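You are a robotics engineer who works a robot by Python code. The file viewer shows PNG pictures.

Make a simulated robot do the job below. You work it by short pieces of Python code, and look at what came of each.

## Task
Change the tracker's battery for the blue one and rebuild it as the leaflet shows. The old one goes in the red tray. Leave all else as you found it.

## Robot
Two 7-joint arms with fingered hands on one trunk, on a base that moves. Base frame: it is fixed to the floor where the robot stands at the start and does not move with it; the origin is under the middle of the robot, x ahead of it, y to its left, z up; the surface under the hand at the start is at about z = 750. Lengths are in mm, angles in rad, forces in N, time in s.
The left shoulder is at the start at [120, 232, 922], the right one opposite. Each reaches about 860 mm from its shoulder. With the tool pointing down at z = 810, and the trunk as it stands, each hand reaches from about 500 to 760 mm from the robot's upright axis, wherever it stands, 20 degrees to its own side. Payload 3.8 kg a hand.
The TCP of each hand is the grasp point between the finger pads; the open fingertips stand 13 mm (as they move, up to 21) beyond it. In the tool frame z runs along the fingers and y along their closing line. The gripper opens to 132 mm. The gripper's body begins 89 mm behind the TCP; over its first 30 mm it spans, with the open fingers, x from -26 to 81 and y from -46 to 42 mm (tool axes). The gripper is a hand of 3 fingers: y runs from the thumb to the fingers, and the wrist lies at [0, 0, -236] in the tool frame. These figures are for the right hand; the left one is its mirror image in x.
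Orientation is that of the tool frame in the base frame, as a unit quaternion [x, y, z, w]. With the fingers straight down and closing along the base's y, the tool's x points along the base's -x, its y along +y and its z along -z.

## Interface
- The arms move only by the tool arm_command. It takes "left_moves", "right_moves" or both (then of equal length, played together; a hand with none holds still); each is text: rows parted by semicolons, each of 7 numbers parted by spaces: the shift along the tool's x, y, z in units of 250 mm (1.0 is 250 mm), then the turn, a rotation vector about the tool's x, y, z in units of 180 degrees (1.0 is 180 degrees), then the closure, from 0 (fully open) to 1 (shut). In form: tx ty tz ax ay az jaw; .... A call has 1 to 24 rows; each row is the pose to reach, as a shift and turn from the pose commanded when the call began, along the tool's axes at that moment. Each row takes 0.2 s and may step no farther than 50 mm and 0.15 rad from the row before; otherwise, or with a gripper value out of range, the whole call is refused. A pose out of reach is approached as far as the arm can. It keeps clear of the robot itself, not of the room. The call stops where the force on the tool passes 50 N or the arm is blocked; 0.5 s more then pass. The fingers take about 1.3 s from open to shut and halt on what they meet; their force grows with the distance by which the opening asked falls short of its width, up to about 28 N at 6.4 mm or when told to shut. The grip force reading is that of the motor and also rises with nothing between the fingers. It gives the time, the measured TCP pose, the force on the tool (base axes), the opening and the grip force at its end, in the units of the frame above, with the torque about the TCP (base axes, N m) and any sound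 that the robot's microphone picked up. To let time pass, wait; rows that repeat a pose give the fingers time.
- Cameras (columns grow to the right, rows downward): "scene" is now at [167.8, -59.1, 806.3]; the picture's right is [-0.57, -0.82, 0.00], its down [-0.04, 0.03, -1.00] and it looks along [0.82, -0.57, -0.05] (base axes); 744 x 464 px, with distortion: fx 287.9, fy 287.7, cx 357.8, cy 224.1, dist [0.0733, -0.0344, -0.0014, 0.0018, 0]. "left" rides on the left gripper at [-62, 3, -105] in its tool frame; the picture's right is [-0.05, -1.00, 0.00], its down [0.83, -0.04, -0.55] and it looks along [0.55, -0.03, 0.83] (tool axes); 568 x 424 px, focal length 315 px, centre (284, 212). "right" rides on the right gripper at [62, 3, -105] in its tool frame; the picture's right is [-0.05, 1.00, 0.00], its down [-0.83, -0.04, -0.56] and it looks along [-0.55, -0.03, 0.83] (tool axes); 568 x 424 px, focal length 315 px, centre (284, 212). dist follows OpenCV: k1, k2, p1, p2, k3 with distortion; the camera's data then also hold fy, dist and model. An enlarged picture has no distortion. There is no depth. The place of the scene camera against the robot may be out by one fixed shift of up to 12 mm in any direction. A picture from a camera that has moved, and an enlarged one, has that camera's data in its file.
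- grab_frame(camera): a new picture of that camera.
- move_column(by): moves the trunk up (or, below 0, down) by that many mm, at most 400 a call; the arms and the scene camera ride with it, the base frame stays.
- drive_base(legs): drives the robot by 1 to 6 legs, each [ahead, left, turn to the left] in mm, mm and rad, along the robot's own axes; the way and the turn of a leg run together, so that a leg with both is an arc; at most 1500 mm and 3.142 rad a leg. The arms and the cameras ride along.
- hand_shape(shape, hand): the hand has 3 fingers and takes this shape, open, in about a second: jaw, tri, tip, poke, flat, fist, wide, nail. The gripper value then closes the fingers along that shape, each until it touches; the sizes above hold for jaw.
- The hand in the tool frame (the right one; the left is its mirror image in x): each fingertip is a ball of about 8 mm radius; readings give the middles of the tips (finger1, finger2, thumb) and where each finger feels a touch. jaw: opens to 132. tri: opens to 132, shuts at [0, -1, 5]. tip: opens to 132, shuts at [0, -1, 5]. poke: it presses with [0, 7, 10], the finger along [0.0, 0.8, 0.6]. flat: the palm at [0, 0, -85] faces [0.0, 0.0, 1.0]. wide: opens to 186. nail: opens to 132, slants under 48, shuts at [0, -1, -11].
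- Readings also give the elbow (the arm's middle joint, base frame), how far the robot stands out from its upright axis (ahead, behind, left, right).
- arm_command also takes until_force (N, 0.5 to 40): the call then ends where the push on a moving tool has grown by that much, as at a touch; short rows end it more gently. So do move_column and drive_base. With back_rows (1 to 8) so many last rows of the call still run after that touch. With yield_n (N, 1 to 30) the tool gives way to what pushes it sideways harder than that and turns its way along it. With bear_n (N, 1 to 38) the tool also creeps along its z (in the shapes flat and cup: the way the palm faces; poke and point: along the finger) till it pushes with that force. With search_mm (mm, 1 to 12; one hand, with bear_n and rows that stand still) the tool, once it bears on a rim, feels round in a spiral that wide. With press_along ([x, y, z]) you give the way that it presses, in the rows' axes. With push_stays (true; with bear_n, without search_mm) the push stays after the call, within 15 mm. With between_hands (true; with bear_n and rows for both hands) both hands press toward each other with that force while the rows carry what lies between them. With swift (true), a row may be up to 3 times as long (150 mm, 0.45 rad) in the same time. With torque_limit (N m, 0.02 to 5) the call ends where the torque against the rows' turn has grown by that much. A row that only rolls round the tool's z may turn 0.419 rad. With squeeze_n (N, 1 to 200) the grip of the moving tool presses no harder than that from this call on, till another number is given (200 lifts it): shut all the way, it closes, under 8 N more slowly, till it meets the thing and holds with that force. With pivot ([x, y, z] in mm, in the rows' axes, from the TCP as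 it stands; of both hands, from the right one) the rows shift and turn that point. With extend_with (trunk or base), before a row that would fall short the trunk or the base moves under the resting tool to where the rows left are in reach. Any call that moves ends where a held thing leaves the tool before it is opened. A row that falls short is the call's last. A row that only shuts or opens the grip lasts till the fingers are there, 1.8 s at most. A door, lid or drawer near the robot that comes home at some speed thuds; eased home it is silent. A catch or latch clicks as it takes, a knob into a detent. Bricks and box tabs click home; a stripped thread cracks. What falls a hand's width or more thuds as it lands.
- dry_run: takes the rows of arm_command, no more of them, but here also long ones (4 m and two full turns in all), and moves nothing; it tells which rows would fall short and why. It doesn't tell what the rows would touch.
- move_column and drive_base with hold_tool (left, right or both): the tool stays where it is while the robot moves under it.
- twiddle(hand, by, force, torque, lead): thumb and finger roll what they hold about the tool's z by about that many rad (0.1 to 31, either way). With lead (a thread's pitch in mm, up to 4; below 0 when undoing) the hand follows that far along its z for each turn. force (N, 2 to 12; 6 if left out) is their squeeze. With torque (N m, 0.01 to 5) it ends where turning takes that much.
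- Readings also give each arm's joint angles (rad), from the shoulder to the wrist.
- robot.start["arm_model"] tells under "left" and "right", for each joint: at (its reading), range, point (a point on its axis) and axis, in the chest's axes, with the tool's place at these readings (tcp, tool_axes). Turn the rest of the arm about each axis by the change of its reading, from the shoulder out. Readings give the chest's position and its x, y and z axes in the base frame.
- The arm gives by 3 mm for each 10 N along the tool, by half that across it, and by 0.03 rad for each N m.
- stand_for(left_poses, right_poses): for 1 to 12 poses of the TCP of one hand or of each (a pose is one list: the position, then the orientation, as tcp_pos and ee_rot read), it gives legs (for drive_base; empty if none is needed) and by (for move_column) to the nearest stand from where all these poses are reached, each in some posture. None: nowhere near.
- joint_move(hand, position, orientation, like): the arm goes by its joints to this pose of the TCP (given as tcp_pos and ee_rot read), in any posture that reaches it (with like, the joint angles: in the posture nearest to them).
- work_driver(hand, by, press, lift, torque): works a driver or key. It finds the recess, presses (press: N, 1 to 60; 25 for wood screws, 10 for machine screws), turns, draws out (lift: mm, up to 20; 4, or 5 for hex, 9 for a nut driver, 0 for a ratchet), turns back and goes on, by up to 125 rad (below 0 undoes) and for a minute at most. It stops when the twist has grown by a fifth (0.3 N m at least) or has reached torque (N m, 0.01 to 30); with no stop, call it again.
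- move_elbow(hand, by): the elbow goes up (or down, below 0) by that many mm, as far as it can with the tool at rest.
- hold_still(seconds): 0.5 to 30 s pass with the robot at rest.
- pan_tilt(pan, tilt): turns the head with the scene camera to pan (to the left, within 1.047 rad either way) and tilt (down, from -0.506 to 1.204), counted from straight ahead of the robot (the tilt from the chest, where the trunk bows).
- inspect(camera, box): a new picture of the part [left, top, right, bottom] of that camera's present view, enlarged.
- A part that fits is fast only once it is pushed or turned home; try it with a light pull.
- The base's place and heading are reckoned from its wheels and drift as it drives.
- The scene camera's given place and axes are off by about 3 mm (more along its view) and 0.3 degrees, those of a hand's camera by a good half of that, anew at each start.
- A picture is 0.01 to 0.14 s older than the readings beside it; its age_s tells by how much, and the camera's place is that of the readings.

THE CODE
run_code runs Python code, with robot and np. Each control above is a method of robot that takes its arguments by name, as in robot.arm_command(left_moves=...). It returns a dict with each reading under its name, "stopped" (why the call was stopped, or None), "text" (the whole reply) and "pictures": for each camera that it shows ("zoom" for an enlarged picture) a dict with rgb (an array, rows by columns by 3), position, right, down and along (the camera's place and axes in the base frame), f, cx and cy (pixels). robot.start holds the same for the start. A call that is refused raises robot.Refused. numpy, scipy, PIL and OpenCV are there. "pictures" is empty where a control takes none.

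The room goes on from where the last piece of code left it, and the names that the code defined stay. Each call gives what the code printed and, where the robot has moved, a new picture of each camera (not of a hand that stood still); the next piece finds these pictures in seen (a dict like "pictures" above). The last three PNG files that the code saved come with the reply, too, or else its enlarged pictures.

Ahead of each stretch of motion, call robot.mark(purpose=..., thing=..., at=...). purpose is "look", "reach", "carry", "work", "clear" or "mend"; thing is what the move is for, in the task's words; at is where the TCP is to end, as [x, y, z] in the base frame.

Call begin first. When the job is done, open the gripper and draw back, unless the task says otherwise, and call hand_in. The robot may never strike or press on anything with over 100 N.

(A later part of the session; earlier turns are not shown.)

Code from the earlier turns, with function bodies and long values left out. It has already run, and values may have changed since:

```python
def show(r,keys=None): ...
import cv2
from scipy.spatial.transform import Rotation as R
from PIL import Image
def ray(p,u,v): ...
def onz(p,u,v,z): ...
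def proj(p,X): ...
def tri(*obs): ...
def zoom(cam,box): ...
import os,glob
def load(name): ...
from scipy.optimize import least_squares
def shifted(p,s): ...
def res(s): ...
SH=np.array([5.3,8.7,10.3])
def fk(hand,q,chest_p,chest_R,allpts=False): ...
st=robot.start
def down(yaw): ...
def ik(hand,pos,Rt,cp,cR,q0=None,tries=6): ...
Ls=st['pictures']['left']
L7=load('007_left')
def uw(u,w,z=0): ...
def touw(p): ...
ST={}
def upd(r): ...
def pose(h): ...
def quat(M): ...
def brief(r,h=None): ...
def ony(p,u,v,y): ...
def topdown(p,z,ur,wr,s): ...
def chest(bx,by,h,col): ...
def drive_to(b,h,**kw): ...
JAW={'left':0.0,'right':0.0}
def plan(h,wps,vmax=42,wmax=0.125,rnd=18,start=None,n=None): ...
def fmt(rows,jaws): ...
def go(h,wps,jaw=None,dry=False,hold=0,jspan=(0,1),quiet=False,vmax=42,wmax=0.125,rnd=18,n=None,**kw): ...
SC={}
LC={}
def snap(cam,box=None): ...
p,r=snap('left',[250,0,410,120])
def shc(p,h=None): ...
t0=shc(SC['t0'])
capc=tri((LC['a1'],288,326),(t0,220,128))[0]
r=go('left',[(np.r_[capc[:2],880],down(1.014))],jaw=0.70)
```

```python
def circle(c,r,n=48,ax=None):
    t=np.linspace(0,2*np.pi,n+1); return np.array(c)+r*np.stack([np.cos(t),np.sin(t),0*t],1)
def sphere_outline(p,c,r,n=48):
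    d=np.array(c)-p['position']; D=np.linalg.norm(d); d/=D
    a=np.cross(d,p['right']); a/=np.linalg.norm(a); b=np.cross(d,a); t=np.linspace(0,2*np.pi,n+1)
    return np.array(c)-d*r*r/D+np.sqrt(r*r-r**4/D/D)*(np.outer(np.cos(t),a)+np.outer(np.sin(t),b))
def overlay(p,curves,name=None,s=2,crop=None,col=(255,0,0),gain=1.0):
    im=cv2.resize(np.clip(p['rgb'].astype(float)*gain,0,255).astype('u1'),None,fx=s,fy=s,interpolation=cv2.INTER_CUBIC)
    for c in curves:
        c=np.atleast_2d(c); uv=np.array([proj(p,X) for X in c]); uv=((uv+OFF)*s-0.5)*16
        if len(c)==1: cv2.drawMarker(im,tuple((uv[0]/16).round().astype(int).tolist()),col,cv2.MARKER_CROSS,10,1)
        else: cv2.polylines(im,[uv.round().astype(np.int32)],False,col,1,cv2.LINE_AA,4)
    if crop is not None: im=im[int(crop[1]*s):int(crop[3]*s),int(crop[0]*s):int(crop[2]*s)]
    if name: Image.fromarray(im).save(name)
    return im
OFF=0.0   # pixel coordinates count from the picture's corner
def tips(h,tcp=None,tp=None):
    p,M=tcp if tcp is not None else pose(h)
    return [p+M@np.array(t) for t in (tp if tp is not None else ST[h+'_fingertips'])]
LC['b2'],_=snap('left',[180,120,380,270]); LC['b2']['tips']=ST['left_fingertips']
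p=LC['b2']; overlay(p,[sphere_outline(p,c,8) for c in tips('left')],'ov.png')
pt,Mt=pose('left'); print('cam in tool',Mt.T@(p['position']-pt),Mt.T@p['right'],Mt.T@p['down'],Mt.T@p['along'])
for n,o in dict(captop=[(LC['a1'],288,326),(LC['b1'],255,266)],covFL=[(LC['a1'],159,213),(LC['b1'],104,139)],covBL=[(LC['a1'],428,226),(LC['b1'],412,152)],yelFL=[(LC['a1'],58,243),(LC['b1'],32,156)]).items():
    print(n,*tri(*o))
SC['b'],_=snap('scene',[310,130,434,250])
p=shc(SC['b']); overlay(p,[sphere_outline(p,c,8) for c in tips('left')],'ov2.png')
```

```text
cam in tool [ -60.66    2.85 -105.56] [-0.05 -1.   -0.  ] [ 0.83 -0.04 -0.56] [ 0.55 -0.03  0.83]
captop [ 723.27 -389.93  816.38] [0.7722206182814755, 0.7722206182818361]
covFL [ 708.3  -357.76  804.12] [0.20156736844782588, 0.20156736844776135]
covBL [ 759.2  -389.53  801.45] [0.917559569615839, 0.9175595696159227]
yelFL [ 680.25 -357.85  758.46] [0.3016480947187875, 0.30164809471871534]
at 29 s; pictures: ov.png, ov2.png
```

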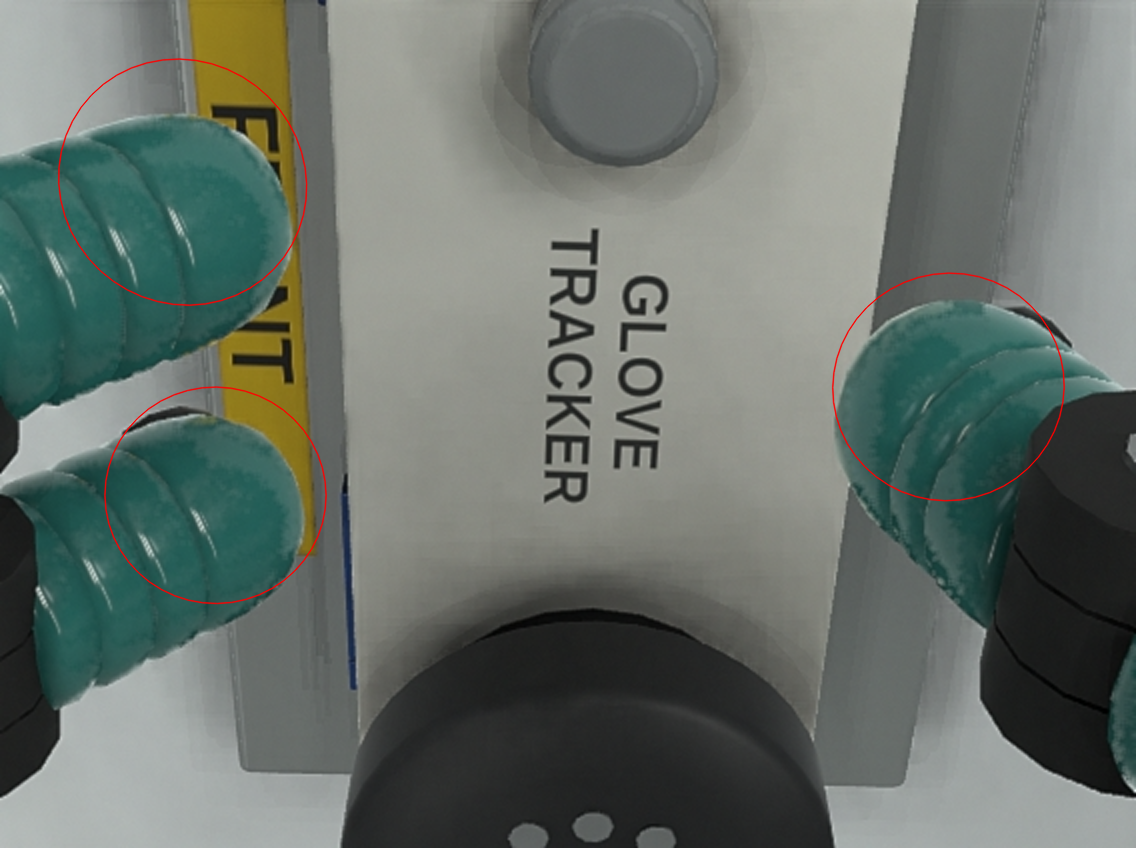

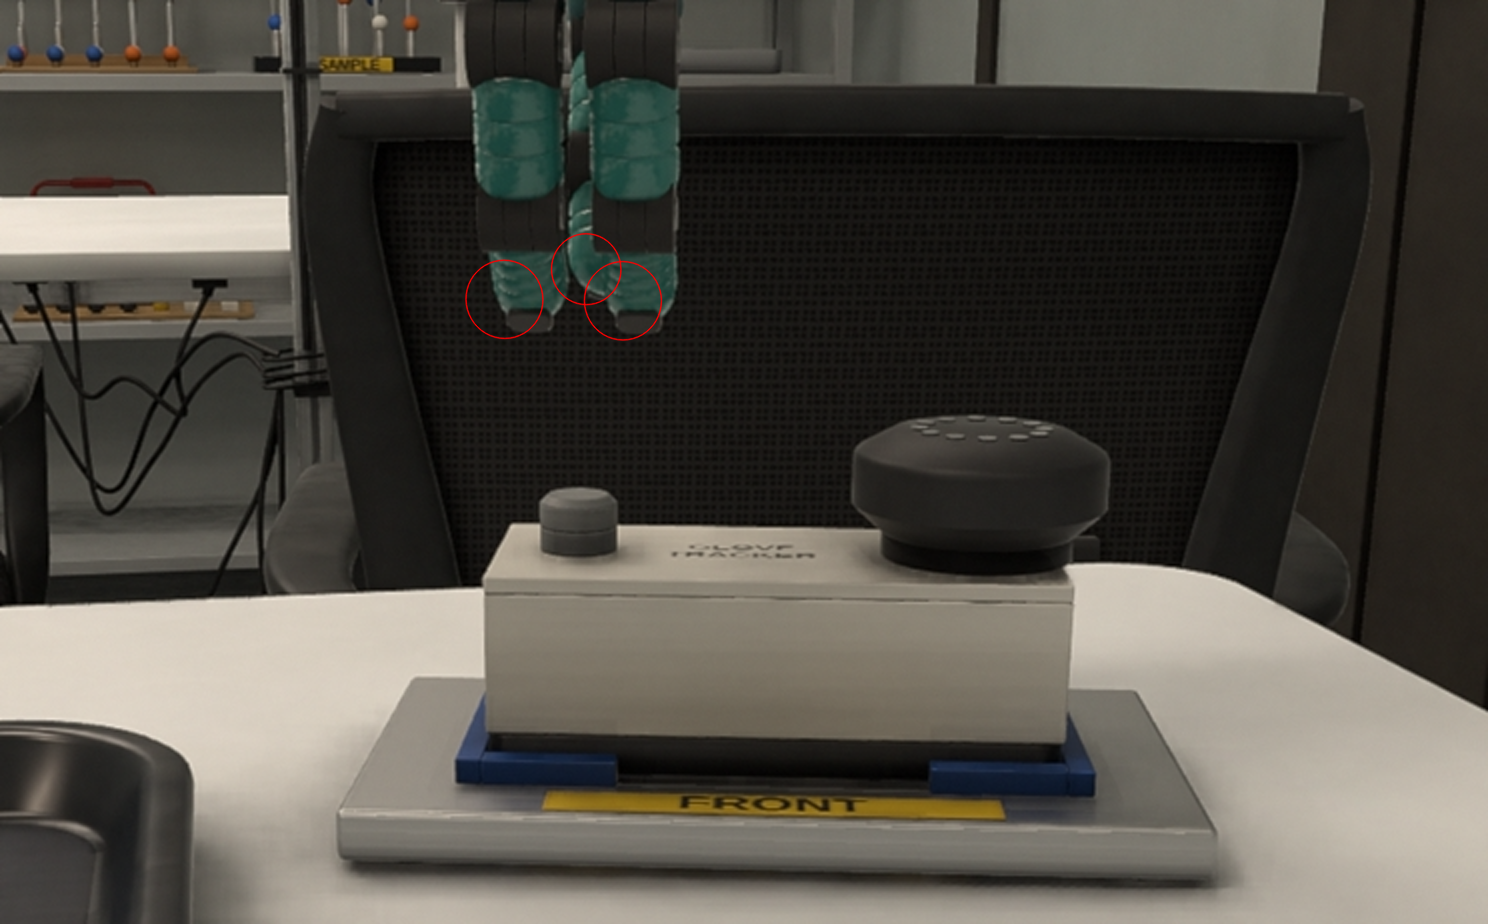

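```python
def camR(p): 
    M=np.stack([p['right'],p['down'],p['along']],1); U_,_,Vt=np.linalg.svd(M); return U_@Vt
data=[(Ls,(np.array(st['left_tcp_pos']),R.from_quat(st['left_ee_rot']).as_matrix())),
 (L7,(np.array([436.5,-54.2,1156.7]),R.from_quat([0,1,0,0.001]).as_matrix())),
 (LC['a1'],LC['a1']['tcp']),(LC['b2'],LC['b2']['tcp'])]
np.set_printoptions(precision=4)
for p,(pt,Mt) in data:
    print(Mt.T@(p['position']-pt), R.from_matrix(Mt.T@camR(p)).as_rotvec())
for k in ['a1','a2','b0','b1','b2']: print(k,LC[k]['position'],LC[k]['along'],LC[k]['right'])
pa,Ma=LC['a1']['tcp']; tgt=np.r_[capc[:2],880]; Mb=down(1.014)
dR=Ma.T@Mb; dp=Ma.T@(tgt-pa)
# predicted camera pose from camera pose a and the commanded step
Tc=Ma.T@camR(LC['a1']); tc=np.array([-60.5,2.6,-105])
Mtrue=camR(LC['a1'])@Tc.T; ptrue=LC['a1']['position']-Mtrue@tc
Mn=Mtrue@dR; pn=ptrue+Mtrue@dp
print('pred cam b',pn+Mn@tc, R.from_matrix(camR(LC['b2'])@(Mn@Tc).T).as_rotvec())
for f_ in sorted(glob.glob('pics/*_scene.json'))[-5:]: print(f_,open(f_).read()[:200])
np.set_printoptions(precision=2)
```

```text
[ -61.6    1.9 -105. ] [-0.4525  0.4773 -1.5697]
[ -60.2095    2.4    -104.6798] [-0.4551  0.4782 -1.5697]
[ -59.2555    3.5411 -104.5366] [-0.4523  0.4757 -1.5698]
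[ -60.6635    2.8454 -105.5577] [-0.4521  0.4765 -1.5695]
a1 [ 719.9 -321.2 1068.9] [-0.2697 -0.4858 -0.8315] [ 0.8763 -0.4817 -0.0027]
a2 [ 719.9 -321.2 1068.9] [-0.2697 -0.4858 -0.8315] [ 0.8763 -0.4817 -0.0027]
b0 [ 749.8 -335.9  985.6] [-0.2682 -0.4842 -0.8328] [ 0.8715 -0.4904  0.0044]
b1 [ 749.8 -335.9  985.6] [-0.2682 -0.4842 -0.8328] [ 0.8715 -0.4904  0.0044]
b2 [ 749.8 -335.9  985.6] [-0.2682 -0.4842 -0.8328] [ 0.8715 -0.4904  0.0044]
pred cam b [ 750.4759 -335.705   984.5401] [-0.0005 -0.0048 -0.0063]
pics/029_scene.json {"position": [178.0, -59.2, 922.1], "right": [-0.5635, -0.8261, 0.0], "down": [-0.203, 0.1385, -0.9693], "along": [0.8008, -0.5462, -0.2457], "f": 287.9, "cx": 357.8, "cy": 224.1, "fy": 287.7, "dist":
pics/032_scene.json {"position": [201.2, -145.5, 916.6], "right": [-0.4739, -0.8806, 0.0], "down": [-0.2612, 0.1406, -0.955], "along": [0.8409, -0.4526, -0.2966], "f": 287.9, "cx": 357.8, "cy": 224.1, "fy": 287.7, "dist"
pics/036_scene.json {"position": [267.2, -165.3, 916.5], "right": [-0.4753, -0.8798, 0.0001], "down": [-0.2614, 0.1412, -0.9548], "along": [0.8401, -0.4539, -0.2971], "f": 287.9, "cx": 357.8, "cy": 224.1, "fy": 287.7, "d
pics/039_scene.json {"position": [267.1, -165.2, 916.0], "right": [-0.4754, -0.8798, 0.0], "down": [-0.2609, 0.141, -0.955], "along": [0.8402, -0.454, -0.2966], "f": 287.9, "cx": 357.8, "cy": 224.1, "fy": 287.7, "dist": 
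pics/045_scene.json {"position": [267.2, -165.4, 918.0], "right": [-0.4754, -0.8798, 0.0], "down": [-0.2609, 0.141, -0.955], "along": [0.8402, -0.454, -0.2966], "f": 287.9, "cx": 357.8, "cy": 224.1, "fy": 287.7, "dist":
at 29 s; pictures: none, as the robot has not moved
```

```python
from scipy.ndimage import map_coordinates, gaussian_filter
def projN(p,X):
    d=np.atleast_2d(X)-p['position']; a=d@p['along']
    return np.stack([p['cx']+p['f']*(d@p['right'])/a, p['cy']+p['f']*(d@p['down'])/a],1)
def corr(p,e,extra=None):
    # e: shift (camera axes) and turn (camera axes); extra: the same for one picture
    M=camR(p); e=np.array(e) if extra is None else np.array(e)+extra
    q=dict(p); q['position']=p['position']+M@e[:3]; M2=M@R.from_rotvec(e[3:6]).as_matrix()
    q['right'],q['down'],q['along']=M2.T; return q
def TF(x,y,z,yaw):
    M=R.from_euler('z',yaw).as_matrix(); o=np.array([x,y,z]); return lambda P: np.atleast_2d(P)@M.T+o
G0=dict(x=698,y=-427,z=765,yaw=-2.125,lx=49,ly0=-49,ly1=-38,bx=69.5,by=33.5,ba=34,bh=5,cx=64.3,cy=28.3,cz0=11,cz1=47,capx=-45,capz=60)
def named(g):
    return dict(covFLt=(-g['cx'],-g['cy'],g['cz1']),covBLt=(-g['cx'],g['cy'],g['cz1']),covFRt=(g['cx'],-g['cy'],g['cz1']),
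     covFLb=(-g['cx'],-g['cy'],g['cz0']),covBLb=(-g['cx'],g['cy'],g['cz0']),covFRb=(g['cx'],-g['cy'],g['cz0']),
     yFL=(-g['lx'],g['ly0'],0),yBL=(-g['lx'],g['ly1'],0),yFR=(g['lx'],g['ly0'],0),yBR=(g['lx'],g['ly1'],0),
     bFL=(-g['bx'],-g['by'],g['bh']),bBL=(-g['bx'],g['by'],g['bh']),bFR=(g['bx'],-g['by'],g['bh']),bFLb=(-g['bx'],-g['by'],0),bFRb=(g['bx'],-g['by'],0),
     aL=(-g['ba'],-g['by'],g['bh']),aR=(g['ba'],-g['by'],g['bh']),cap=(g['capx'],0,g['capz']))
clicks=[('L','a',LC['a1'],dict(covFLt=(159,213),covBLt=(428,226),yFL=(58,243),yBL=(104,245),bFL=(128,156),bBL=(421,172),aL=(121,313),covFLb=(155,188),covBLb=(390,200),cap=(288,326))),
 ('L','a',LC['a2'],dict(yFR=(74,190),yBR=(116,191),bFR=(130,267))),
 ('L','b',LC['b1'],dict(covFLt=(104,139),covBLt=(412,152),yFL=(32,156),yBL=(83,158),bFL=(95,66),bBL=(413,78),covFLb=(123,101),covBLb=(385,111),cap=(255,266))),
 ('S','t0',SC['t0'],dict(covFLt=(146,193),covBLt=(167,152),covFRt=(605,200),covFLb=(149,313),covFRb=(599,322),bFL=(124,334),bFLb=(125,352),bFR=(622,345),bFRb=(621,362),aL=(250,337),aR=(494,342),yFL=(192,373),yFR=(552,381),yBL=(196,359),yBR=(549,366),cap=(220,128))),
 ('S','sb',SC['b'],{k:(u/2,v/2) for k,(u,v) in dict(covFLt=(484,581),covBLt=(511,523),covFRt=(1074,588),covFLb=(488,732),covFRb=(1065,744),bFL=(456,759),bFR=(1095,773),bFLb=(457,782),bFRb=(1094,795),yFL=(542,811),yFR=(1005,819),cap=(578,493)).items()})]
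keys=list(G0); pics=['a','b','t0','sb']
SHc=camR(SC['t0']).T@R.from_euler('z',-0.913).apply(SH)
tipb=[np.array([-11.4,27,5]),np.array([11.4,27,5]),np.array([0,-25.7,4.3])]
def unpack(v):
    g=dict(zip(keys,v[:len(keys)])); o=len(keys)
    return g,v[o:o+6],v[o+6:o+12],{k:v[o+12+6*i:o+18+6*i] for i,k in enumerate(pics)}
def resid(v):
    g,eL,eS,ex=unpack(v); T=TF(g['x'],g['y'],g['z'],g['yaw']); N=named(g); out=[]
    for c,k,p,cl in clicks:
        q=corr(p,eL if c=='L' else eS,ex[k])
        out+=list((projN(q,T([N[n] for n in cl]))-np.array(list(cl.values()))).ravel()/1.2)
    # fingertips: hand camera (rigid with the tool), head camera
    qn=corr(LC['b2'],eL); Mt=camR(LC['b2'])@TC.T; pt=LC['b2']['position']-Mt@tc
    out+=list((projN(qn,[pt+Mt@t for t in tipb])-np.array([(179,230),(202,517),(943,409)])/2).ravel()/4)
    qn=corr(LC['b2'],np.zeros(6),ex['b']); Mt=camR(qn)@TC.T; pt=qn['position']-Mt@tc
    uv=projN(corr(SC['b'],eS,ex['sb']),[pt+Mt@t for t in tipb[:2]]); out+=list((uv[:,0]-np.array([529,638])/2)/1.0)+list((uv[:,1]-np.array([295,297])/2)/2.0)
    out+=list(eL/np.r_[[1.7]*3,[0.003]*3])+list((eS-np.r_[SHc,0,0,0])/np.r_[[4]*3,[0.005]*3])
    for k in pics: out+=list(ex[k]/(np.r_[[0.7]*3,[0.0015]*3] if k in 'ab' else np.r_[[0.5]*3,[0.0007]*3]))
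    out+=[(g['cx']-64.3)/0.5]
    return np.array(out)
TC=R.from_rotvec([-0.4528,0.4769,-1.5697]).as_matrix(); tc=np.array([-60.5,2.7,-105.0])
v0=np.r_[[G0[k] for k in keys],np.zeros(6),SHc,0,0,0,np.zeros(6*len(pics))]
f=least_squares(resid,v0,x_scale='jac'); g,eL,eS,ex=unpack(f.x)
print({k:round(v,3) for k,v in g.items()}); np.set_printoptions(precision=4); print(eL,eS,SHc); print(ex); np.set_printoptions(precision=2); print(f.fun)
```

```text
{'x': np.float64(701.492), 'y': np.float64(-425.355), 'z': np.float64(767.812), 'yaw': np.float64(-2.121), 'lx': np.float64(49.384), 'ly0': np.float64(-51.063), 'ly1': np.float64(-39.359), 'bx': np.float64(70.095), 'by': np.float64(34.611), 'ba': np.float64(34.542), 'bh': np.float64(5.345), 'cx': np.float64(64.017), 'cy': np.float64(28.234), 'cz0': np.float64(9.764), 'cz1': np.float64(45.18), 'capx': np.float64(-45.631), 'capz': np.float64(58.319)}
[ 0.2457 -1.9914  0.1668 -0.0026  0.0019  0.0015] [ -8.7962 -11.5985   3.131   -0.0016  -0.0022  -0.002 ] [ -5.8016 -12.323    4.935 ]
{'a': array([ 0.7845,  0.1023, -0.5479, -0.0003,  0.001 ,  0.0005]), 'b': array([-0.7249, -0.0132,  0.5941, -0.0006, -0.0005, -0.0002]), 't0': array([-0.0318,  0.0637,  0.1083, -0.    ,  0.    , -0.0001]), 'sb': array([-0.015 , -0.0523, -0.1365,  0.    , -0.    ,  0.0001])}
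[-0.56 -0.82 -0.99  0.08 -0.16  0.09  0.65  0.44  0.15 -0.45 -0.62 -0.69 -0.    0.69 -0.77  0.19  2.16  0.73  1.11 -0.18 -0.14 -0.02 -0.13  0.64 -0.24 -0.42
  0.16  0.18 -0.72 -1.02  0.09  0.14 -0.48  0.03  0.22 -0.16  0.6   0.4   0.63  0.09 -0.88  0.16  0.11  0.8   0.12  0.22  1.1  -0.68  0.57  0.11 -0.44  0.38
 -0.72 -0.09  0.67  0.47  0.19  0.29 -0.04 -0.65 -0.21  0.21 -0.48 -0.01  0.33 -0.21 -0.13 -0.06  0.38 -0.53 -0.1   0.16 -0.65  0.25 -0.57  0.21 -0.37 -1.05
  0.27  0.25  0.14 -0.3  -0.77  0.4  -0.12 -0.09 -0.13  0.5   0.15 -0.18 -0.32  0.44 -0.08  0.32 -0.02 -0.51  0.39  0.12 -0.32  0.62 -0.18 -0.97  0.01 -0.96
  0.03  0.15  0.47  0.42 -0.34 -0.51  0.14 -1.17  0.1  -0.85  0.63  0.5  -0.75  0.18 -0.45 -0.33 -0.43 -0.41  1.12  0.15 -0.78 -0.19  0.67  0.31 -1.04 -0.02
  0.85 -0.39 -0.35 -0.11 -0.06  0.13  0.22 -0.05  0.   -0.14 -0.03 -0.1  -0.27  0.01 -0.06  0.08 -0.57]
at 29 s; pictures: none, as the robot has not moved
```

```python
def seg(a,b,n=12,m=0.06):
    t=np.linspace(m,1-m,n)[:,None]; a=np.array(a,float); b=np.array(b,float)
    return a+(b-a)*t, np.tile((b-a)/np.linalg.norm(b-a),(n,1))
def arc(c,r,a0=0,a1=360,n=24):
    t=np.radians(np.linspace(a0,a1,n,endpoint=(a1-a0)%360!=0)); 
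    return np.array(c,float)+r*np.stack([np.cos(t),np.sin(t),0*t],1), np.stack([-np.sin(t),np.cos(t),0*t],1)
def find_edges(p,X,Tn,rad=5,thr=2.0,sig=1.0):
    if '_f' not in p or p.get('_sig')!=sig:
        p['_f']=np.stack([gaussian_filter(p['rgb'][...,k].astype(float),sig) for k in range(3)]); p['_sig']=sig
    uv=projN(p,X); tv=projN(p,X+0.05*Tn)-uv; tv/=np.linalg.norm(tv,axis=1)[:,None]+1e-12; nv=np.stack([-tv[:,1],tv[:,0]],1)
    s=np.arange(-rad-1,rad+1.01,0.25); H,W=p['rgb'].shape[:2]
    pts=uv[:,None,None,:]+s[None,:,None,None]*nv[:,None,None,:]+np.array([-1.5,0,1.5])[None,None,:,None]*tv[:,None,None,:]
    prof=np.stack([map_coordinates(p['_f'][k],[pts[...,1]-0.5,pts[...,0]-0.5],order=1,mode='nearest').mean(2) for k in range(3)],-1)
    gr=np.linalg.norm(prof[:,4:]-prof[:,:-4],axis=2)/np.sqrt(3); sm=s[2:-2]
    i=np.argmax(gr*np.exp(-0.5*(sm/(rad*1.2))**2),1); ar=np.arange(len(X))
    ok=(i>1)&(i<len(sm)-2)&(gr[ar,i]>thr)&(uv[:,0]>4)&(uv[:,0]<W-4)&(uv[:,1]>4)&(uv[:,1]<H-4)
    wgt=np.clip(gr-0.6*gr[ar,i][:,None],0,None)*(np.abs(sm[None]-sm[i][:,None])<=2); off=(wgt*sm).sum(1)/(wgt.sum(1)+1e-9)
    # leave out what lies at the green fingers
    gn=(prof[...,1]-prof[...,0]>22)&(prof[...,1]>prof[...,2]-6)
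    if not p.get('green_ok'): ok&=~gn.any(1)
    return uv+off[:,None]*nv,nv,ok
def jig_edges(g,view,cover=True):
    lx,l0,l1,bx,by,ba,bh=[g[k] for k in('lx','ly0','ly1','bx','by','ba','bh')]; cx,cy,z0,z1=[g[k] for k in('cx','cy','cz0','cz1')]
    E=[seg((-lx,l0,0),(lx,l0,0),24),seg((-lx,l1,0),(lx,l1,0),24),seg((-lx,l0,0),(-lx,l1,0),6,.2),seg((lx,l0,0),(lx,l1,0),6,.2)]
    if view=='L':
        E+=[seg((-bx,-by,bh),(-bx,by,bh),20),seg((-bx,-by,bh),(-ba,-by,bh),10),seg((-bx,by,bh),(-bx+12,by,bh),4),seg((ba,-by,bh),(bx,-by,bh),10)]
        if cover: E+=[seg((-cx,-cy,z1),(40,-cy,z1),16),seg((-cx,cy,z1),(25,cy,z1),16),seg((-cx,-cy,z0),(-cx,cy,z0),14),seg((-cx,cy,z0),(-cx,cy,z1),8),seg((-cx,-cy,z0),(-cx,-cy,z1),8)]
    else:
        E+=[seg((-bx,-by,0),(-ba,-by,0),10),seg((ba,-by,0),(bx,-by,0),10),seg((-bx,-by,0),(-bx,-by,bh),3,.25),seg((bx,-by,0),(bx,-by,bh),3,.25),seg((-bx,-by,bh),(-bx,10,bh),6),seg((bx,-by,bh),(bx,10,bh),6)]
        if cover: E+=[seg((-cx,-cy,z0),(cx,-cy,z0),20),seg((-cx,-cy,z0),(-cx,-cy,z1),12),seg((cx,-cy,z0),(cx,-cy,z1),12),seg((-30,cy,z1),(15,cy,z1),10),seg((-cx,-cy,z1),(-cx,cy,z1),6)]
    return np.vstack([e[0] for e in E]),np.vstack([e[1] for e in E])
LC['b3'],_=snap('left',[190,30,410,280])
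views=[('L','a',LC['a1']),('L','a',LC['a2']),('L','b',LC['b1']),('L','b',LC['b3']),('S','t0',SC['t0']),('S','sb',SC['b'])]
v=f.x.copy()
for it,rad in enumerate([4,2.5,2]):
    g,eL,eS,ex=unpack(v); T=TF(g['x'],g['y'],g['z'],g['yaw']); Rg=R.from_euler('z',g['yaw']).as_matrix(); obs=[]
    for c,k,p in views:
        q=corr(p,eL if c=='L' else eS,ex[k]); X,Tn=jig_edges(g,c); obs.append(find_edges(q,T(X),Tn@Rg.T,rad))
    def res2(v):
        g,eL,eS,ex=unpack(v); T=TF(g['x'],g['y'],g['z'],g['yaw']); out=[]
        for (c,k,p),(m,nv,ok) in zip(views,obs):
            q=corr(p,eL if c=='L' else eS,ex[k]); X,_=jig_edges(g,c); e=((projN(q,T(X))-m)*nv).sum(1)[ok]/0.6
            out+=list(np.sign(e)*np.sqrt(np.log1p(e*e)))
        return np.r_[out,resid(v)]
    f2=least_squares(res2,v,x_scale='jac'); v=f2.x; print(it,len(f2.fun),np.sqrt(np.mean(f2.fun**2)))
g,eL,eS,ex=unpack(v); G=dict(g)
print({k:round(float(x),3) for k,x in g.items()}); np.set_printoptions(precision=4); print(eL,eS); print(ex); np.set_printoptions(precision=2)
T=TF(g['x'],g['y'],g['z'],g['yaw'])
for nm,(c,k,p) in zip(['ov.png','ov2.png'],[views[3],views[4]]):
    q=corr(p,eL if c=='L' else eS,ex[k]); overlay(q,[x for x in T(jig_edges(g,c)[0])],nm)
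```

```text
0 830 0.7574931200798661
1 879 0.7362561122349371
2 878 0.7231760533470336
{'x': 701.502, 'y': -425.818, 'z': 768.115, 'yaw': -2.121, 'lx': 49.343, 'ly0': -51.166, 'ly1': -39.41, 'bx': 70.704, 'by': 34.716, 'ba': 34.557, 'bh': 4.762, 'cx': 64.056, 'cy': 28.306, 'cz0': 10.112, 'cz1': 45.694, 'capx': -45.855, 'capz': 58.564}
[ 0.0829 -2.3666  0.4768 -0.0048  0.0029  0.0019] [-8.9327 -9.0776  2.626   0.0045 -0.0012 -0.0033]
{'a': array([ 0.6149, -0.056 , -0.5034, -0.0005,  0.0015,  0.0007]), 'b': array([-0.5104,  0.1852,  0.4919, -0.001 , -0.0007, -0.0004]), 't0': array([-0.0539,  0.2177, -0.0848,  0.0003, -0.    , -0.    ]), 'sb': array([ 0.005 , -0.167 ,  0.0488, -0.0002, -0.    , -0.    ])}
at 29 s; pictures: ov.png, ov2.png
```

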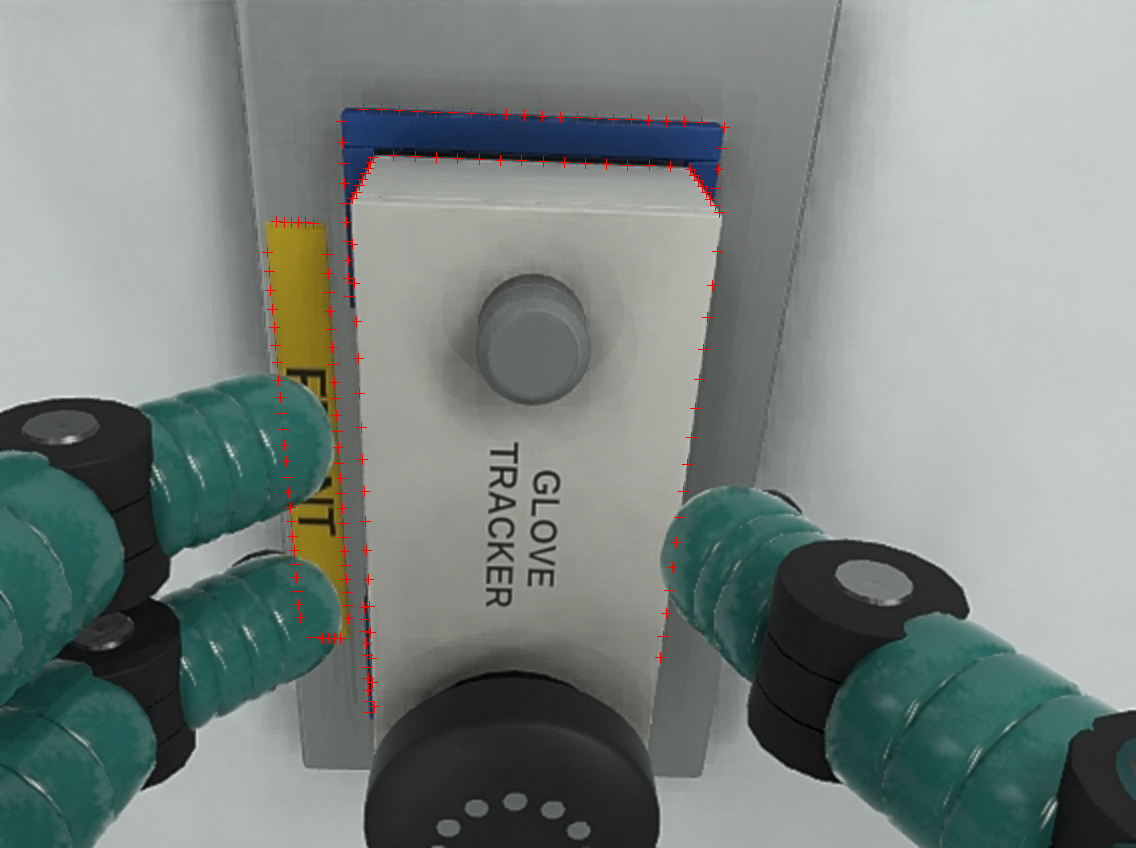

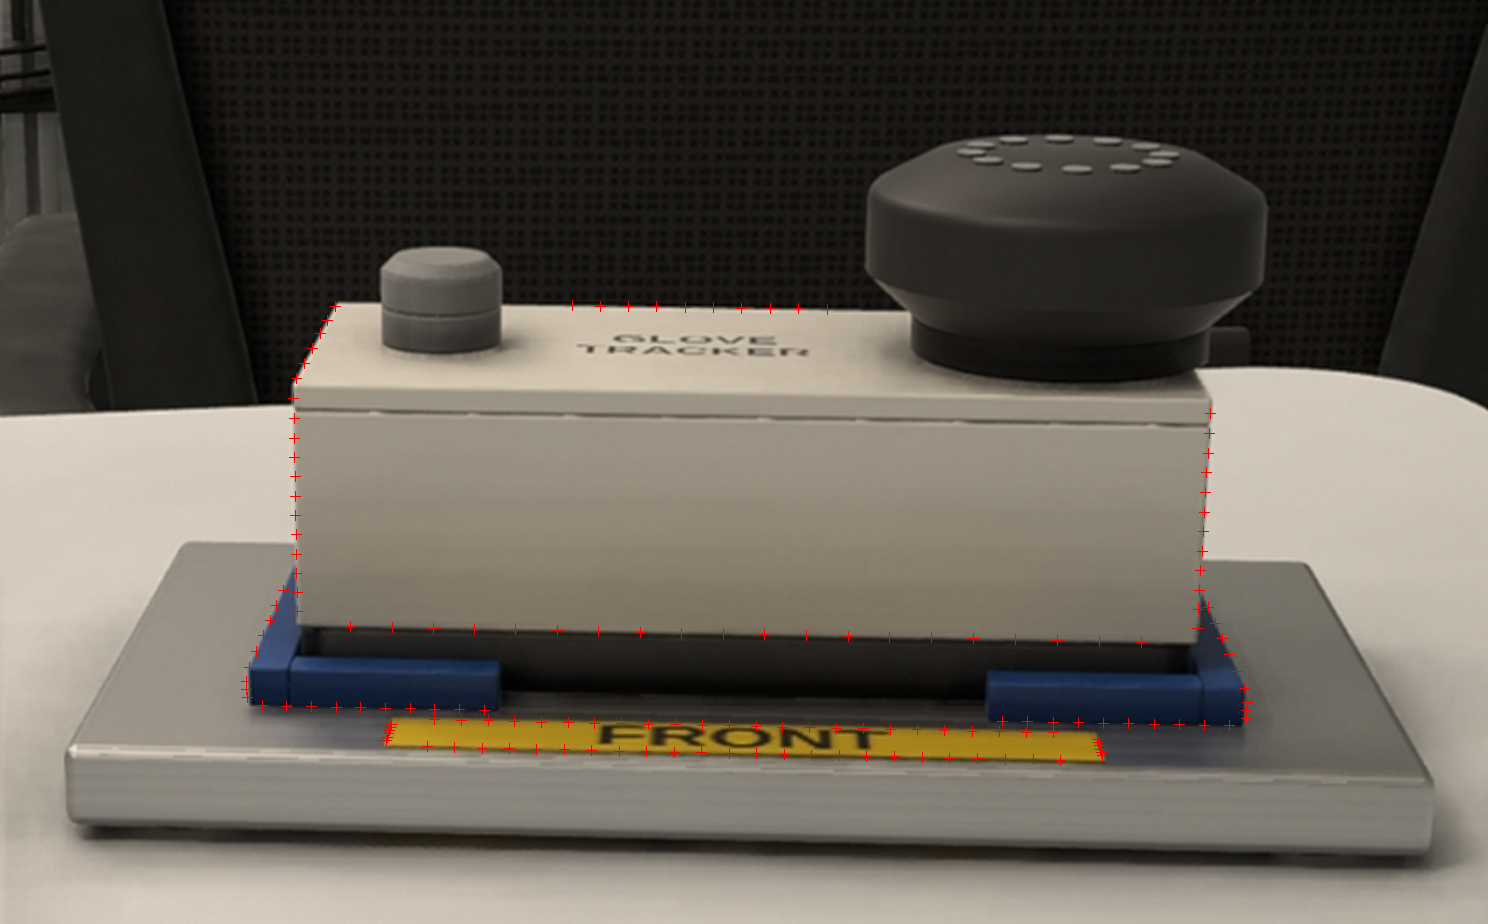

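```python
TR=dict(x=G['x'],y=G['y'],z=G['z'],yaw=G['yaw'])
def Tw(x,y,z): return TF(TR['x'],TR['y'],TR['z'],TR['yaw'])([x,y,z])[0]
def Rt_(): return R.from_euler('z',TR['yaw']).as_matrix()
def Tl(P): return (np.array(P)-[TR['x'],TR['y'],TR['z']])@Rt_()
def Rtool(dy=0): return down(TR['yaw']+np.pi+dy)
def tcp_of(p,extra=np.zeros(6)):
    qn=corr(p,np.zeros(6),extra); Mt=camR(qn)@TC.T; return qn['position']-Mt@tc, Mt
def locate(ps,edges,e0,pri=(0.8,0.0015),rads=(6,3,2),x0=None):
    # one extra pose error for pictures taken from one place
    x=np.zeros(6) if x0 is None else np.array(x0,float); X,Tn=edges; Xw=X@Rt_().T+[TR['x'],TR['y'],TR['z']]; Tw_=Tn@Rt_().T
    for rad in rads:
        obs=[find_edges(corr(p,e0,x),Xw,Tw_,rad) for p in ps]
        def rs(x):
            out=[]
            for p,(m,nv,ok) in zip(ps,obs):
                e=((projN(corr(p,e0,x),Xw)-m)*nv).sum(1)[ok]/max(0.6,rad/4); out+=list(np.sign(e)*np.sqrt(np.log1p(e*e))*0.5)
            return np.r_[out,x/np.r_[[pri[0]]*3,[pri[1]]*3]]
        f=least_squares(rs,x,x_scale=np.r_[[1]*3,[0.002]*3]); x=f.x
    return x,len(f.fun)-6,float(np.sqrt(np.mean(f.fun[:-6]**2))*2)
CMD={}
def go(h,wps,jaw=None,dry=False,hold=0,jspan=(0,1),quiet=False,vmax=42,wmax=0.125,rnd=18,n=None,start=None,**kw):
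    if start is None: start=CMD.get(h) or pose(h)
    rows,f=plan(h,wps,vmax,wmax,rnd,start=start,n=n)
    j0=JAW[h]; j1=j0 if jaw is None else jaw
    g=np.clip((np.arange(1,len(rows)+1)/len(rows)-jspan[0])/(jspan[1]-jspan[0]),0,1); jaws=j0+(j1-j0)*g
    if hold: rows=np.vstack([rows]+[rows[-1:]]*hold); jaws=np.r_[jaws,[j1]*hold]
    if len(rows)>24: raise Exception(f'{len(rows)} rows')
    if dry:
        print(len(rows),'rows',robot.dry_run(**{h+'_moves':fmt(rows,jaws)})['text']); return
    r=upd(robot.arm_command(**{h+'_moves':fmt(rows,jaws)},**kw)); JAW[h]=j1
    p,M=pose(h); tp,tM=np.array(wps[-1][0],float),wps[-1][1]
    CMD[h]=(tp,tM) if (r['stopped'] is None and not kw.get('bear_n') and not kw.get('yield_n') and np.linalg.norm(p-tp)<4) else None
    if not quiet:
        brief(r,h); print('  err',p-tp,np.round(R.from_matrix(M@tM.T).as_rotvec(),4).tolist(),'in tracker',Tl(p),'tips',r[h+'_fingertips'],'chest z',r['chest position'][2])
    return r
def grip(h,jaw,n=1,**kw):
    r=upd(robot.arm_command(**{h+'_moves':'; '.join([f'0 0 0 0 0 0 {jaw:.4f}']*n)},**kw)); JAW[h]=jaw; brief(r,h); print('  tips',r[h+'_fingertips']); return r
x,n_,rms=locate([LC['b1'],LC['b3']],jig_edges(G,'L'),eL); print(x,n_,rms)
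cur=tcp_of(LC['b3'],x); print(Tl(cur[0]),Tl(pose('left')[0]))
robot.mark(purpose='reach',thing='grey cap on the tracker',at=Tw(-45.8,1.8,59.4).tolist())
r=go('left',[(Tw(-45.8,1.8,59.4),Rtool())],start=cur,vmax=16,jaw=0.76)
LC['c'],_=snap('left',[190,80,390,280]); SC['c'],_=snap('scene',[314,172,438,249])
p=corr(LC['c'],eL); overlay(p,[circle(Tw(-45.8,0,58.5),6.5)]+[sphere_outline(p,c,7.5) for c in tips('left',tcp_of(LC['c']))],'ov.png')
Image.fromarray(SC['c']['rgb']).save('ov2.png')
```

```text
[-0.55  0.25  0.52 -0.   -0.   -0.  ] 253 0.5860777685021804
[-41.11  -4.11 112.04] [-41.47  -3.38 111.79]
t=30.9 stopped=None
 left: p=[728.4, -388.6, 827.9] yaw=1.027 z=[0.004, 0.0, -1.0] F=[0.1, 0.7, 0.0] T=[0.02, -0.01, -0.01] w=31.4 gf=0.1 q=[2.007, 1.066, -1.478, 1.159, -1.403, 1.473, 0.897]
  left joints allow a turn about the tool's z of: [3.84, -2.094]
  err [ 1.42 -0.89  0.39] [0.0002, -0.0045, 0.0059] in tracker [-45.79   3.48  59.79] tips [[-11.9, 23.0, 5.2], [11.7, 22.6, 4.5], [-0.5, -24.5, 4.6]] chest z 1047.7
at 31 s; pictures: scene, left, ov.png, ov2.png
```

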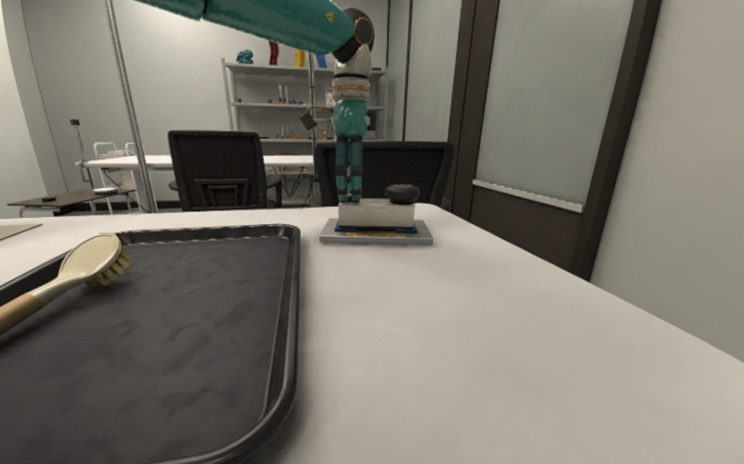

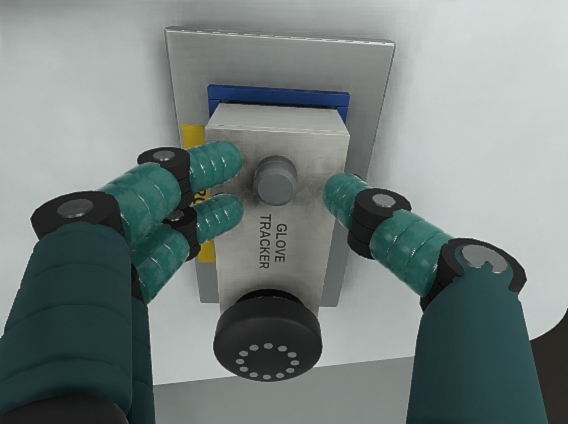

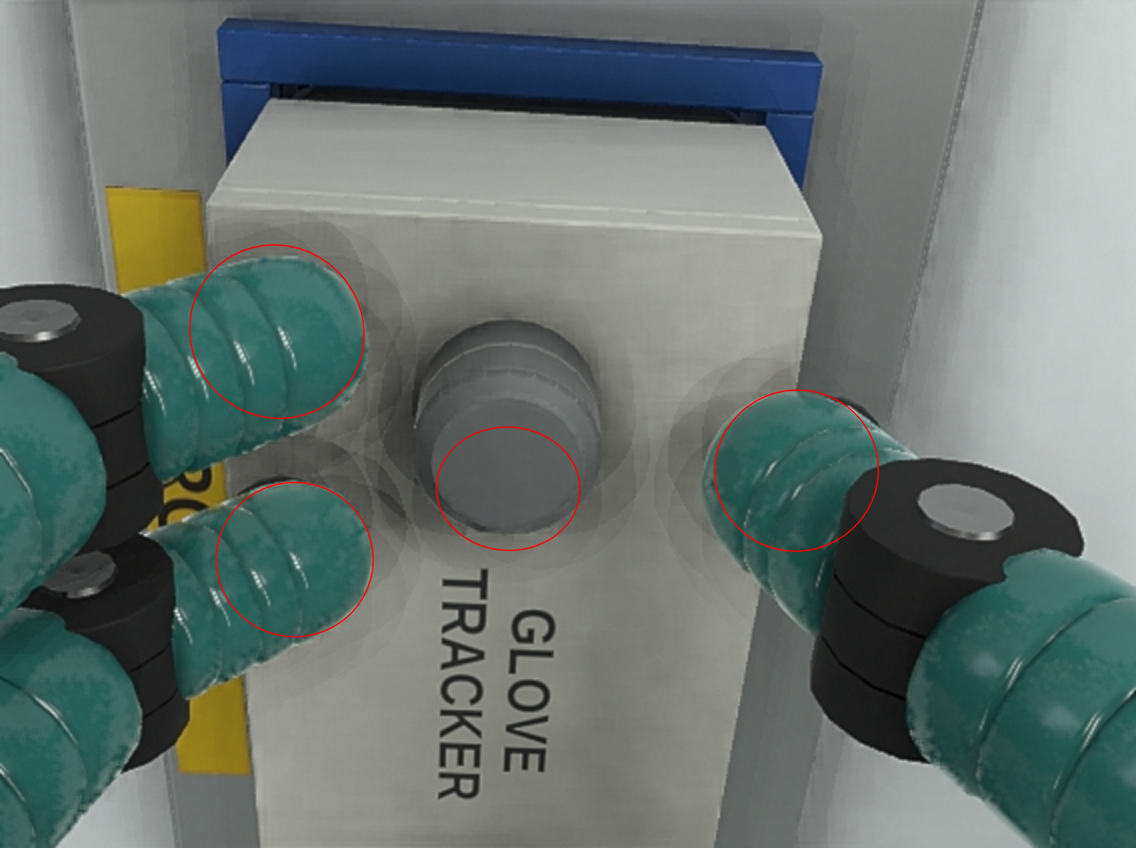

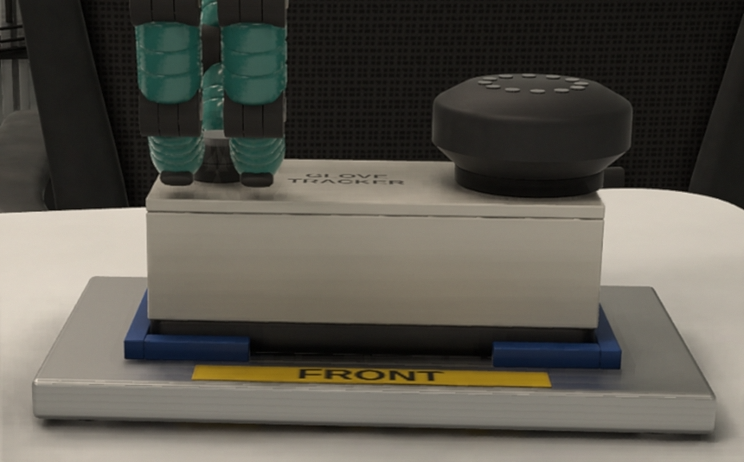

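```python
def where(p,cover=True,**kw):
    x,n_,rms=locate([p],jig_edges(G,'L',cover),eL,pri=(1.2,0.002),rads=(12,5,2.5,2),**kw); cur=tcp_of(p,x); p['x']=x
    print('PnP tcp',Tl(cur[0]),'rot',np.round(R.from_matrix(Rt_().T@cur[1]@Rtool().T@Rt_()).as_rotvec(),4).tolist(),'| cam-read',Tl(tcp_of(p)[0]),'| read',Tl(pose('left')[0]),'| n',n_,'rms',round(rms,2)); return cur
cur=where(LC['c'])
robot.mark(purpose='work',thing='grey cap: grip and pull off',at=Tw(-45.8,1.8,66).tolist())
r=go('left',[(Tw(-45.8,1.8,59.0),Rtool())],start=cur,n=1,quiet=True)
r=grip('left',1.0,squeeze_n=14)
LC['d'],_=snap('left',[190,80,390,280]); cur=where(LC['d'])
CAPGRIP=Tl(cur[0])
r=go('left',[(CMD['left'][0]+[0,0,6],Rtool())],n=3,until_force=14)
SC['d'],_=snap('scene',[314,172,438,249])
```

```text
PnP tcp [-44.67   2.52  60.89] rot [0.0018, 0.0016, 0.0049] | cam-read [-46.22   2.23  58.92] | read [-45.79   3.48  59.79] | n 94 rms 0.77
t=33.3 stopped=None
 left: p=[728.9, -388.1, 826.8] yaw=1.017 z=[-0.002, 0.003, -1.0] F=[0.2, -0.3, 0.3] T=[-0.03, -0.02, 0.02] w=10.1 gf=14.0 q=[2.002, 1.065, -1.477, 1.148, -1.398, 1.477, 0.88]
  left_touch: [[-7.2, 7.7, 4.3], [8.2, 8.4, 4.9], [1.1, -6.2, 4.2]] | left joints allow a turn about the tool's z of: [3.84, -2.094]
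  tips [[-12.4, 11.4, 3.5], [12.1, 12.9, 4.4], [-0.2, -11.4, 3.1]]
PnP tcp [-46.05   2.83  59.29] rot [-0.0066, 0.002, -0.0041] | cam-read [-47.09   2.49  58.46] | read [-46.48   3.64  58.69] | n 88 rms 0.95
t=34.4 stopped=None
 left: p=[728.5, -386.2, 831.8] yaw=1.017 z=[-0.002, 0.003, -1.0] F=[-0.1, -0.6, 0.0] T=[-0.01, 0.03, 0.0] w=8.9 gf=14.2 q=[2.011, 1.068, -1.473, 1.152, -1.396, 1.489, 0.881]
  left_touch: [[-8.6, 7.8, 6.1], [7.8, 11.0, 4.7], [-0.4, -5.4, 2.6]] | left joints allow a turn about the tool's z of: [3.84, -2.094] | heard: pop
  err [ 1.52  1.51 -1.31] [0.0035, 0.002, -0.004] in tracker [-47.89   2.31  63.69] tips [[-12.2, 10.5, 4.2], [13.0, 10.7, 5.2], [-1.2, -8.9, 2.1]] chest z 1047.7
at 34 s; pictures: scene, left, 055_zoom.png, 057_zoom.png
```

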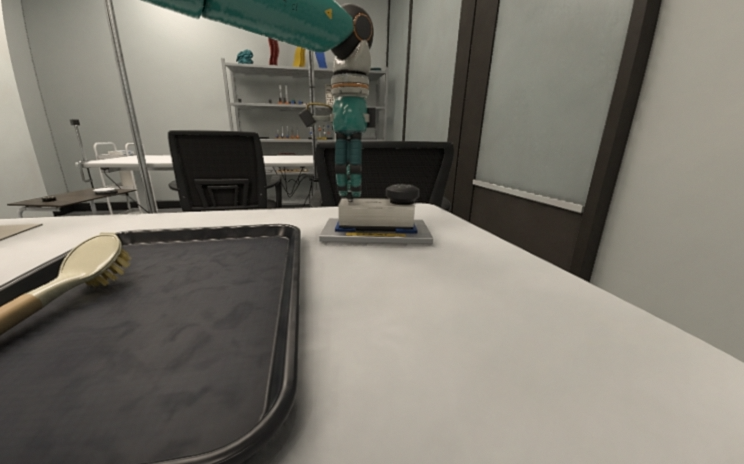

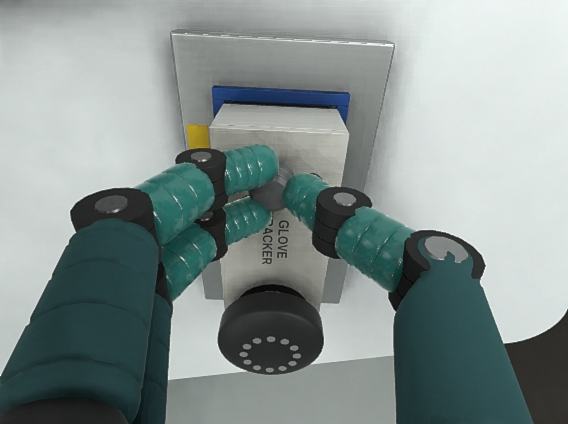

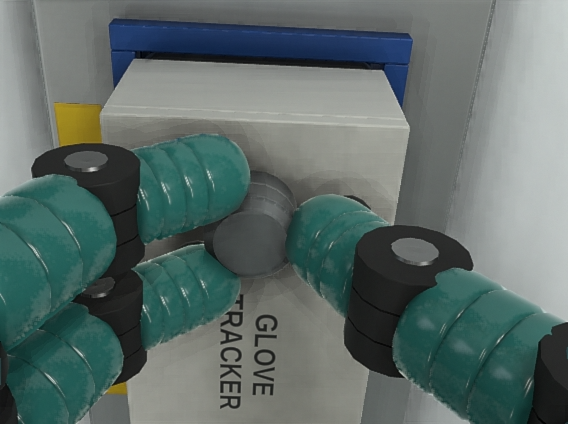

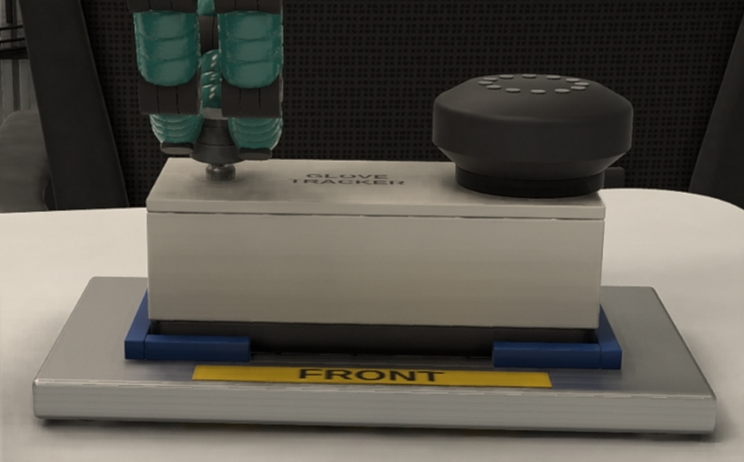

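```python
r=grip('left',1.0,squeeze_n=5)
LC['e'],_=snap('left',[220,130,330,230]); SC['e'],_=snap('scene',[320,165,400,215])
```

```text
t=35.1 stopped=None
 left: p=[728.5, -386.3, 831.9] yaw=1.017 z=[-0.002, 0.003, -1.0] F=[-0.2, 0.8, -1.0] T=[0.06, 0.04, 0.04] w=7.5 gf=6.2 q=[2.011, 1.068, -1.473, 1.152, -1.396, 1.489, 0.881]
  left_touch: [[-8.1, 8.0, 4.5], [8.0, 8.2, 5.0], [0.2, -4.2, 3.0]] | left joints allow a turn about the tool's z of: [3.84, -2.094]
  tips [[-12.2, 10.5, 4.2], [11.3, 12.5, 5.9], [0.0, -9.6, 3.0]]
at 35 s; pictures: scene, 060_zoom.png, 061_zoom.png
```

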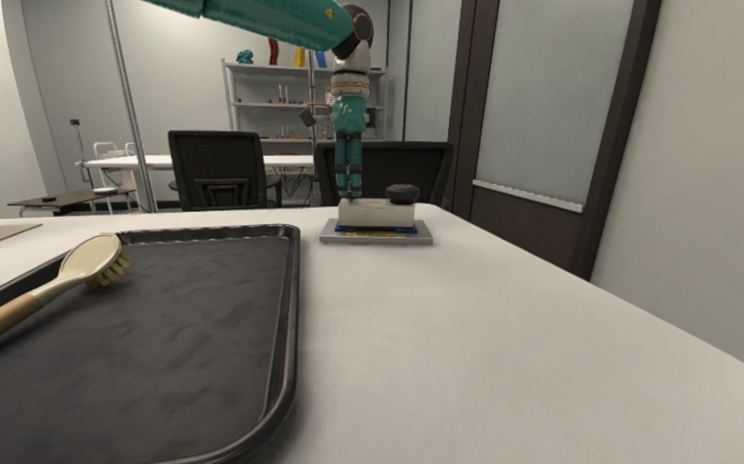

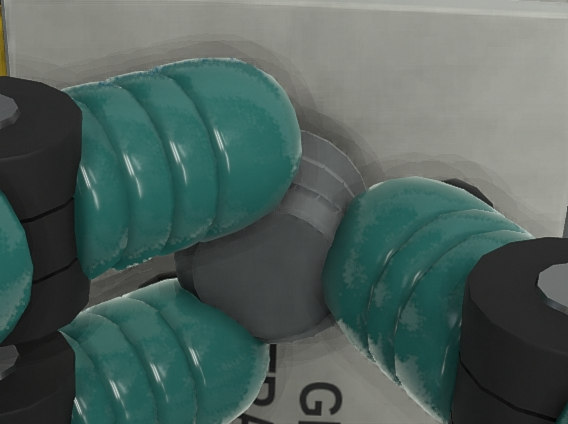

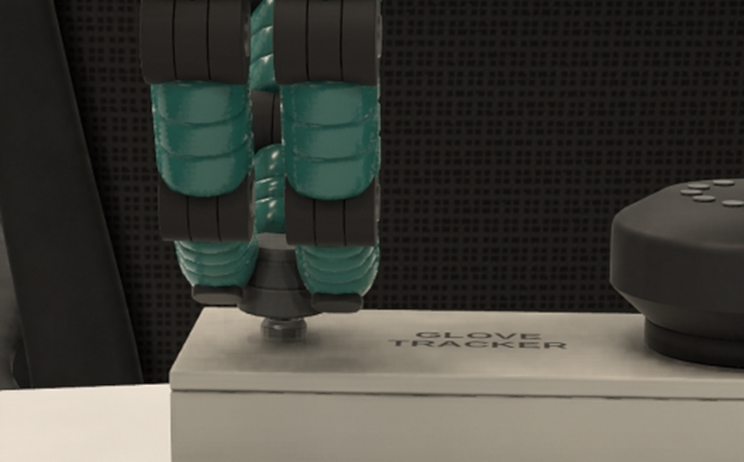

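```python
def rel(h,d,n,until=None,**kw):
    # straight step d (base axes) in n even rows from the commanded pose
    M=(CMD.get(h) or pose(h))[1]; dl=M.T@np.array(d,float)
    rows=[np.r_[dl*(i+1)/n,0,0,0] for i in range(n)]
    if until: kw['until_force']=until
    r=upd(robot.arm_command(**{h+'_moves':fmt(rows,[JAW[h]]*n)},**kw))
    if CMD.get(h) and r['stopped'] is None and not kw.get('bear_n'): CMD[h]=(CMD[h][0]+d,CMD[h][1])
    else: CMD[h]=None
    brief(r,h); print('  in tracker',Tl(pose(h)[0])); return r
PARK={'cap':(-22,-120)}
x,y=PARK['cap']
robot.mark(purpose='carry',thing='grey cap to the table',at=Tw(x,y,1.6).tolist())
r=go('left',[(Tw(-45.8,1.8,88),Rtool()),(Tw(-30,-95,80),Rtool()),(Tw(x,y,45),Rtool()),(Tw(x,y,7),Rtool())],vmax=26,rnd=10)
LC['f'],_=snap('left',[190,110,390,260]); 
uv=proj(shc(seen['scene']),Tw(x,y,0)); SC['f'],_=snap('scene',[uv[0]-62,uv[1]-45,uv[0]+62,uv[1]+32])
```

```text
t=37.6 stopped=None
 left: p=[612.1, -342.8, 773.1] yaw=1.018 z=[-0.009, -0.0, -1.0] F=[-0.2, -0.5, -0.8] T=[-0.01, 0.02, 0.0] w=7.2 gf=5.5 q=[1.944, 1.183, -1.529, 1.726, -1.492, 1.314, 1.326]
  left_touch: [[-6.7, 8.4, 5.7], [8.2, 8.9, 4.9], [0.2, -4.9, 4.2]] | left joints allow a turn about the tool's z of: [4.189, -1.571]
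  err [ 1.4   1.54 -2.01] [-0.0004, 0.0089, -0.0031] in tracker [ -24.04 -119.61    4.99] tips [[-11.9, 10.7, 5.2], [11.3, 12.5, 5.9], [0.0, -9.6, 3.0]] chest z 1049.8
at 38 s; pictures: scene, left, 064_zoom.png, 065_zoom.png
```

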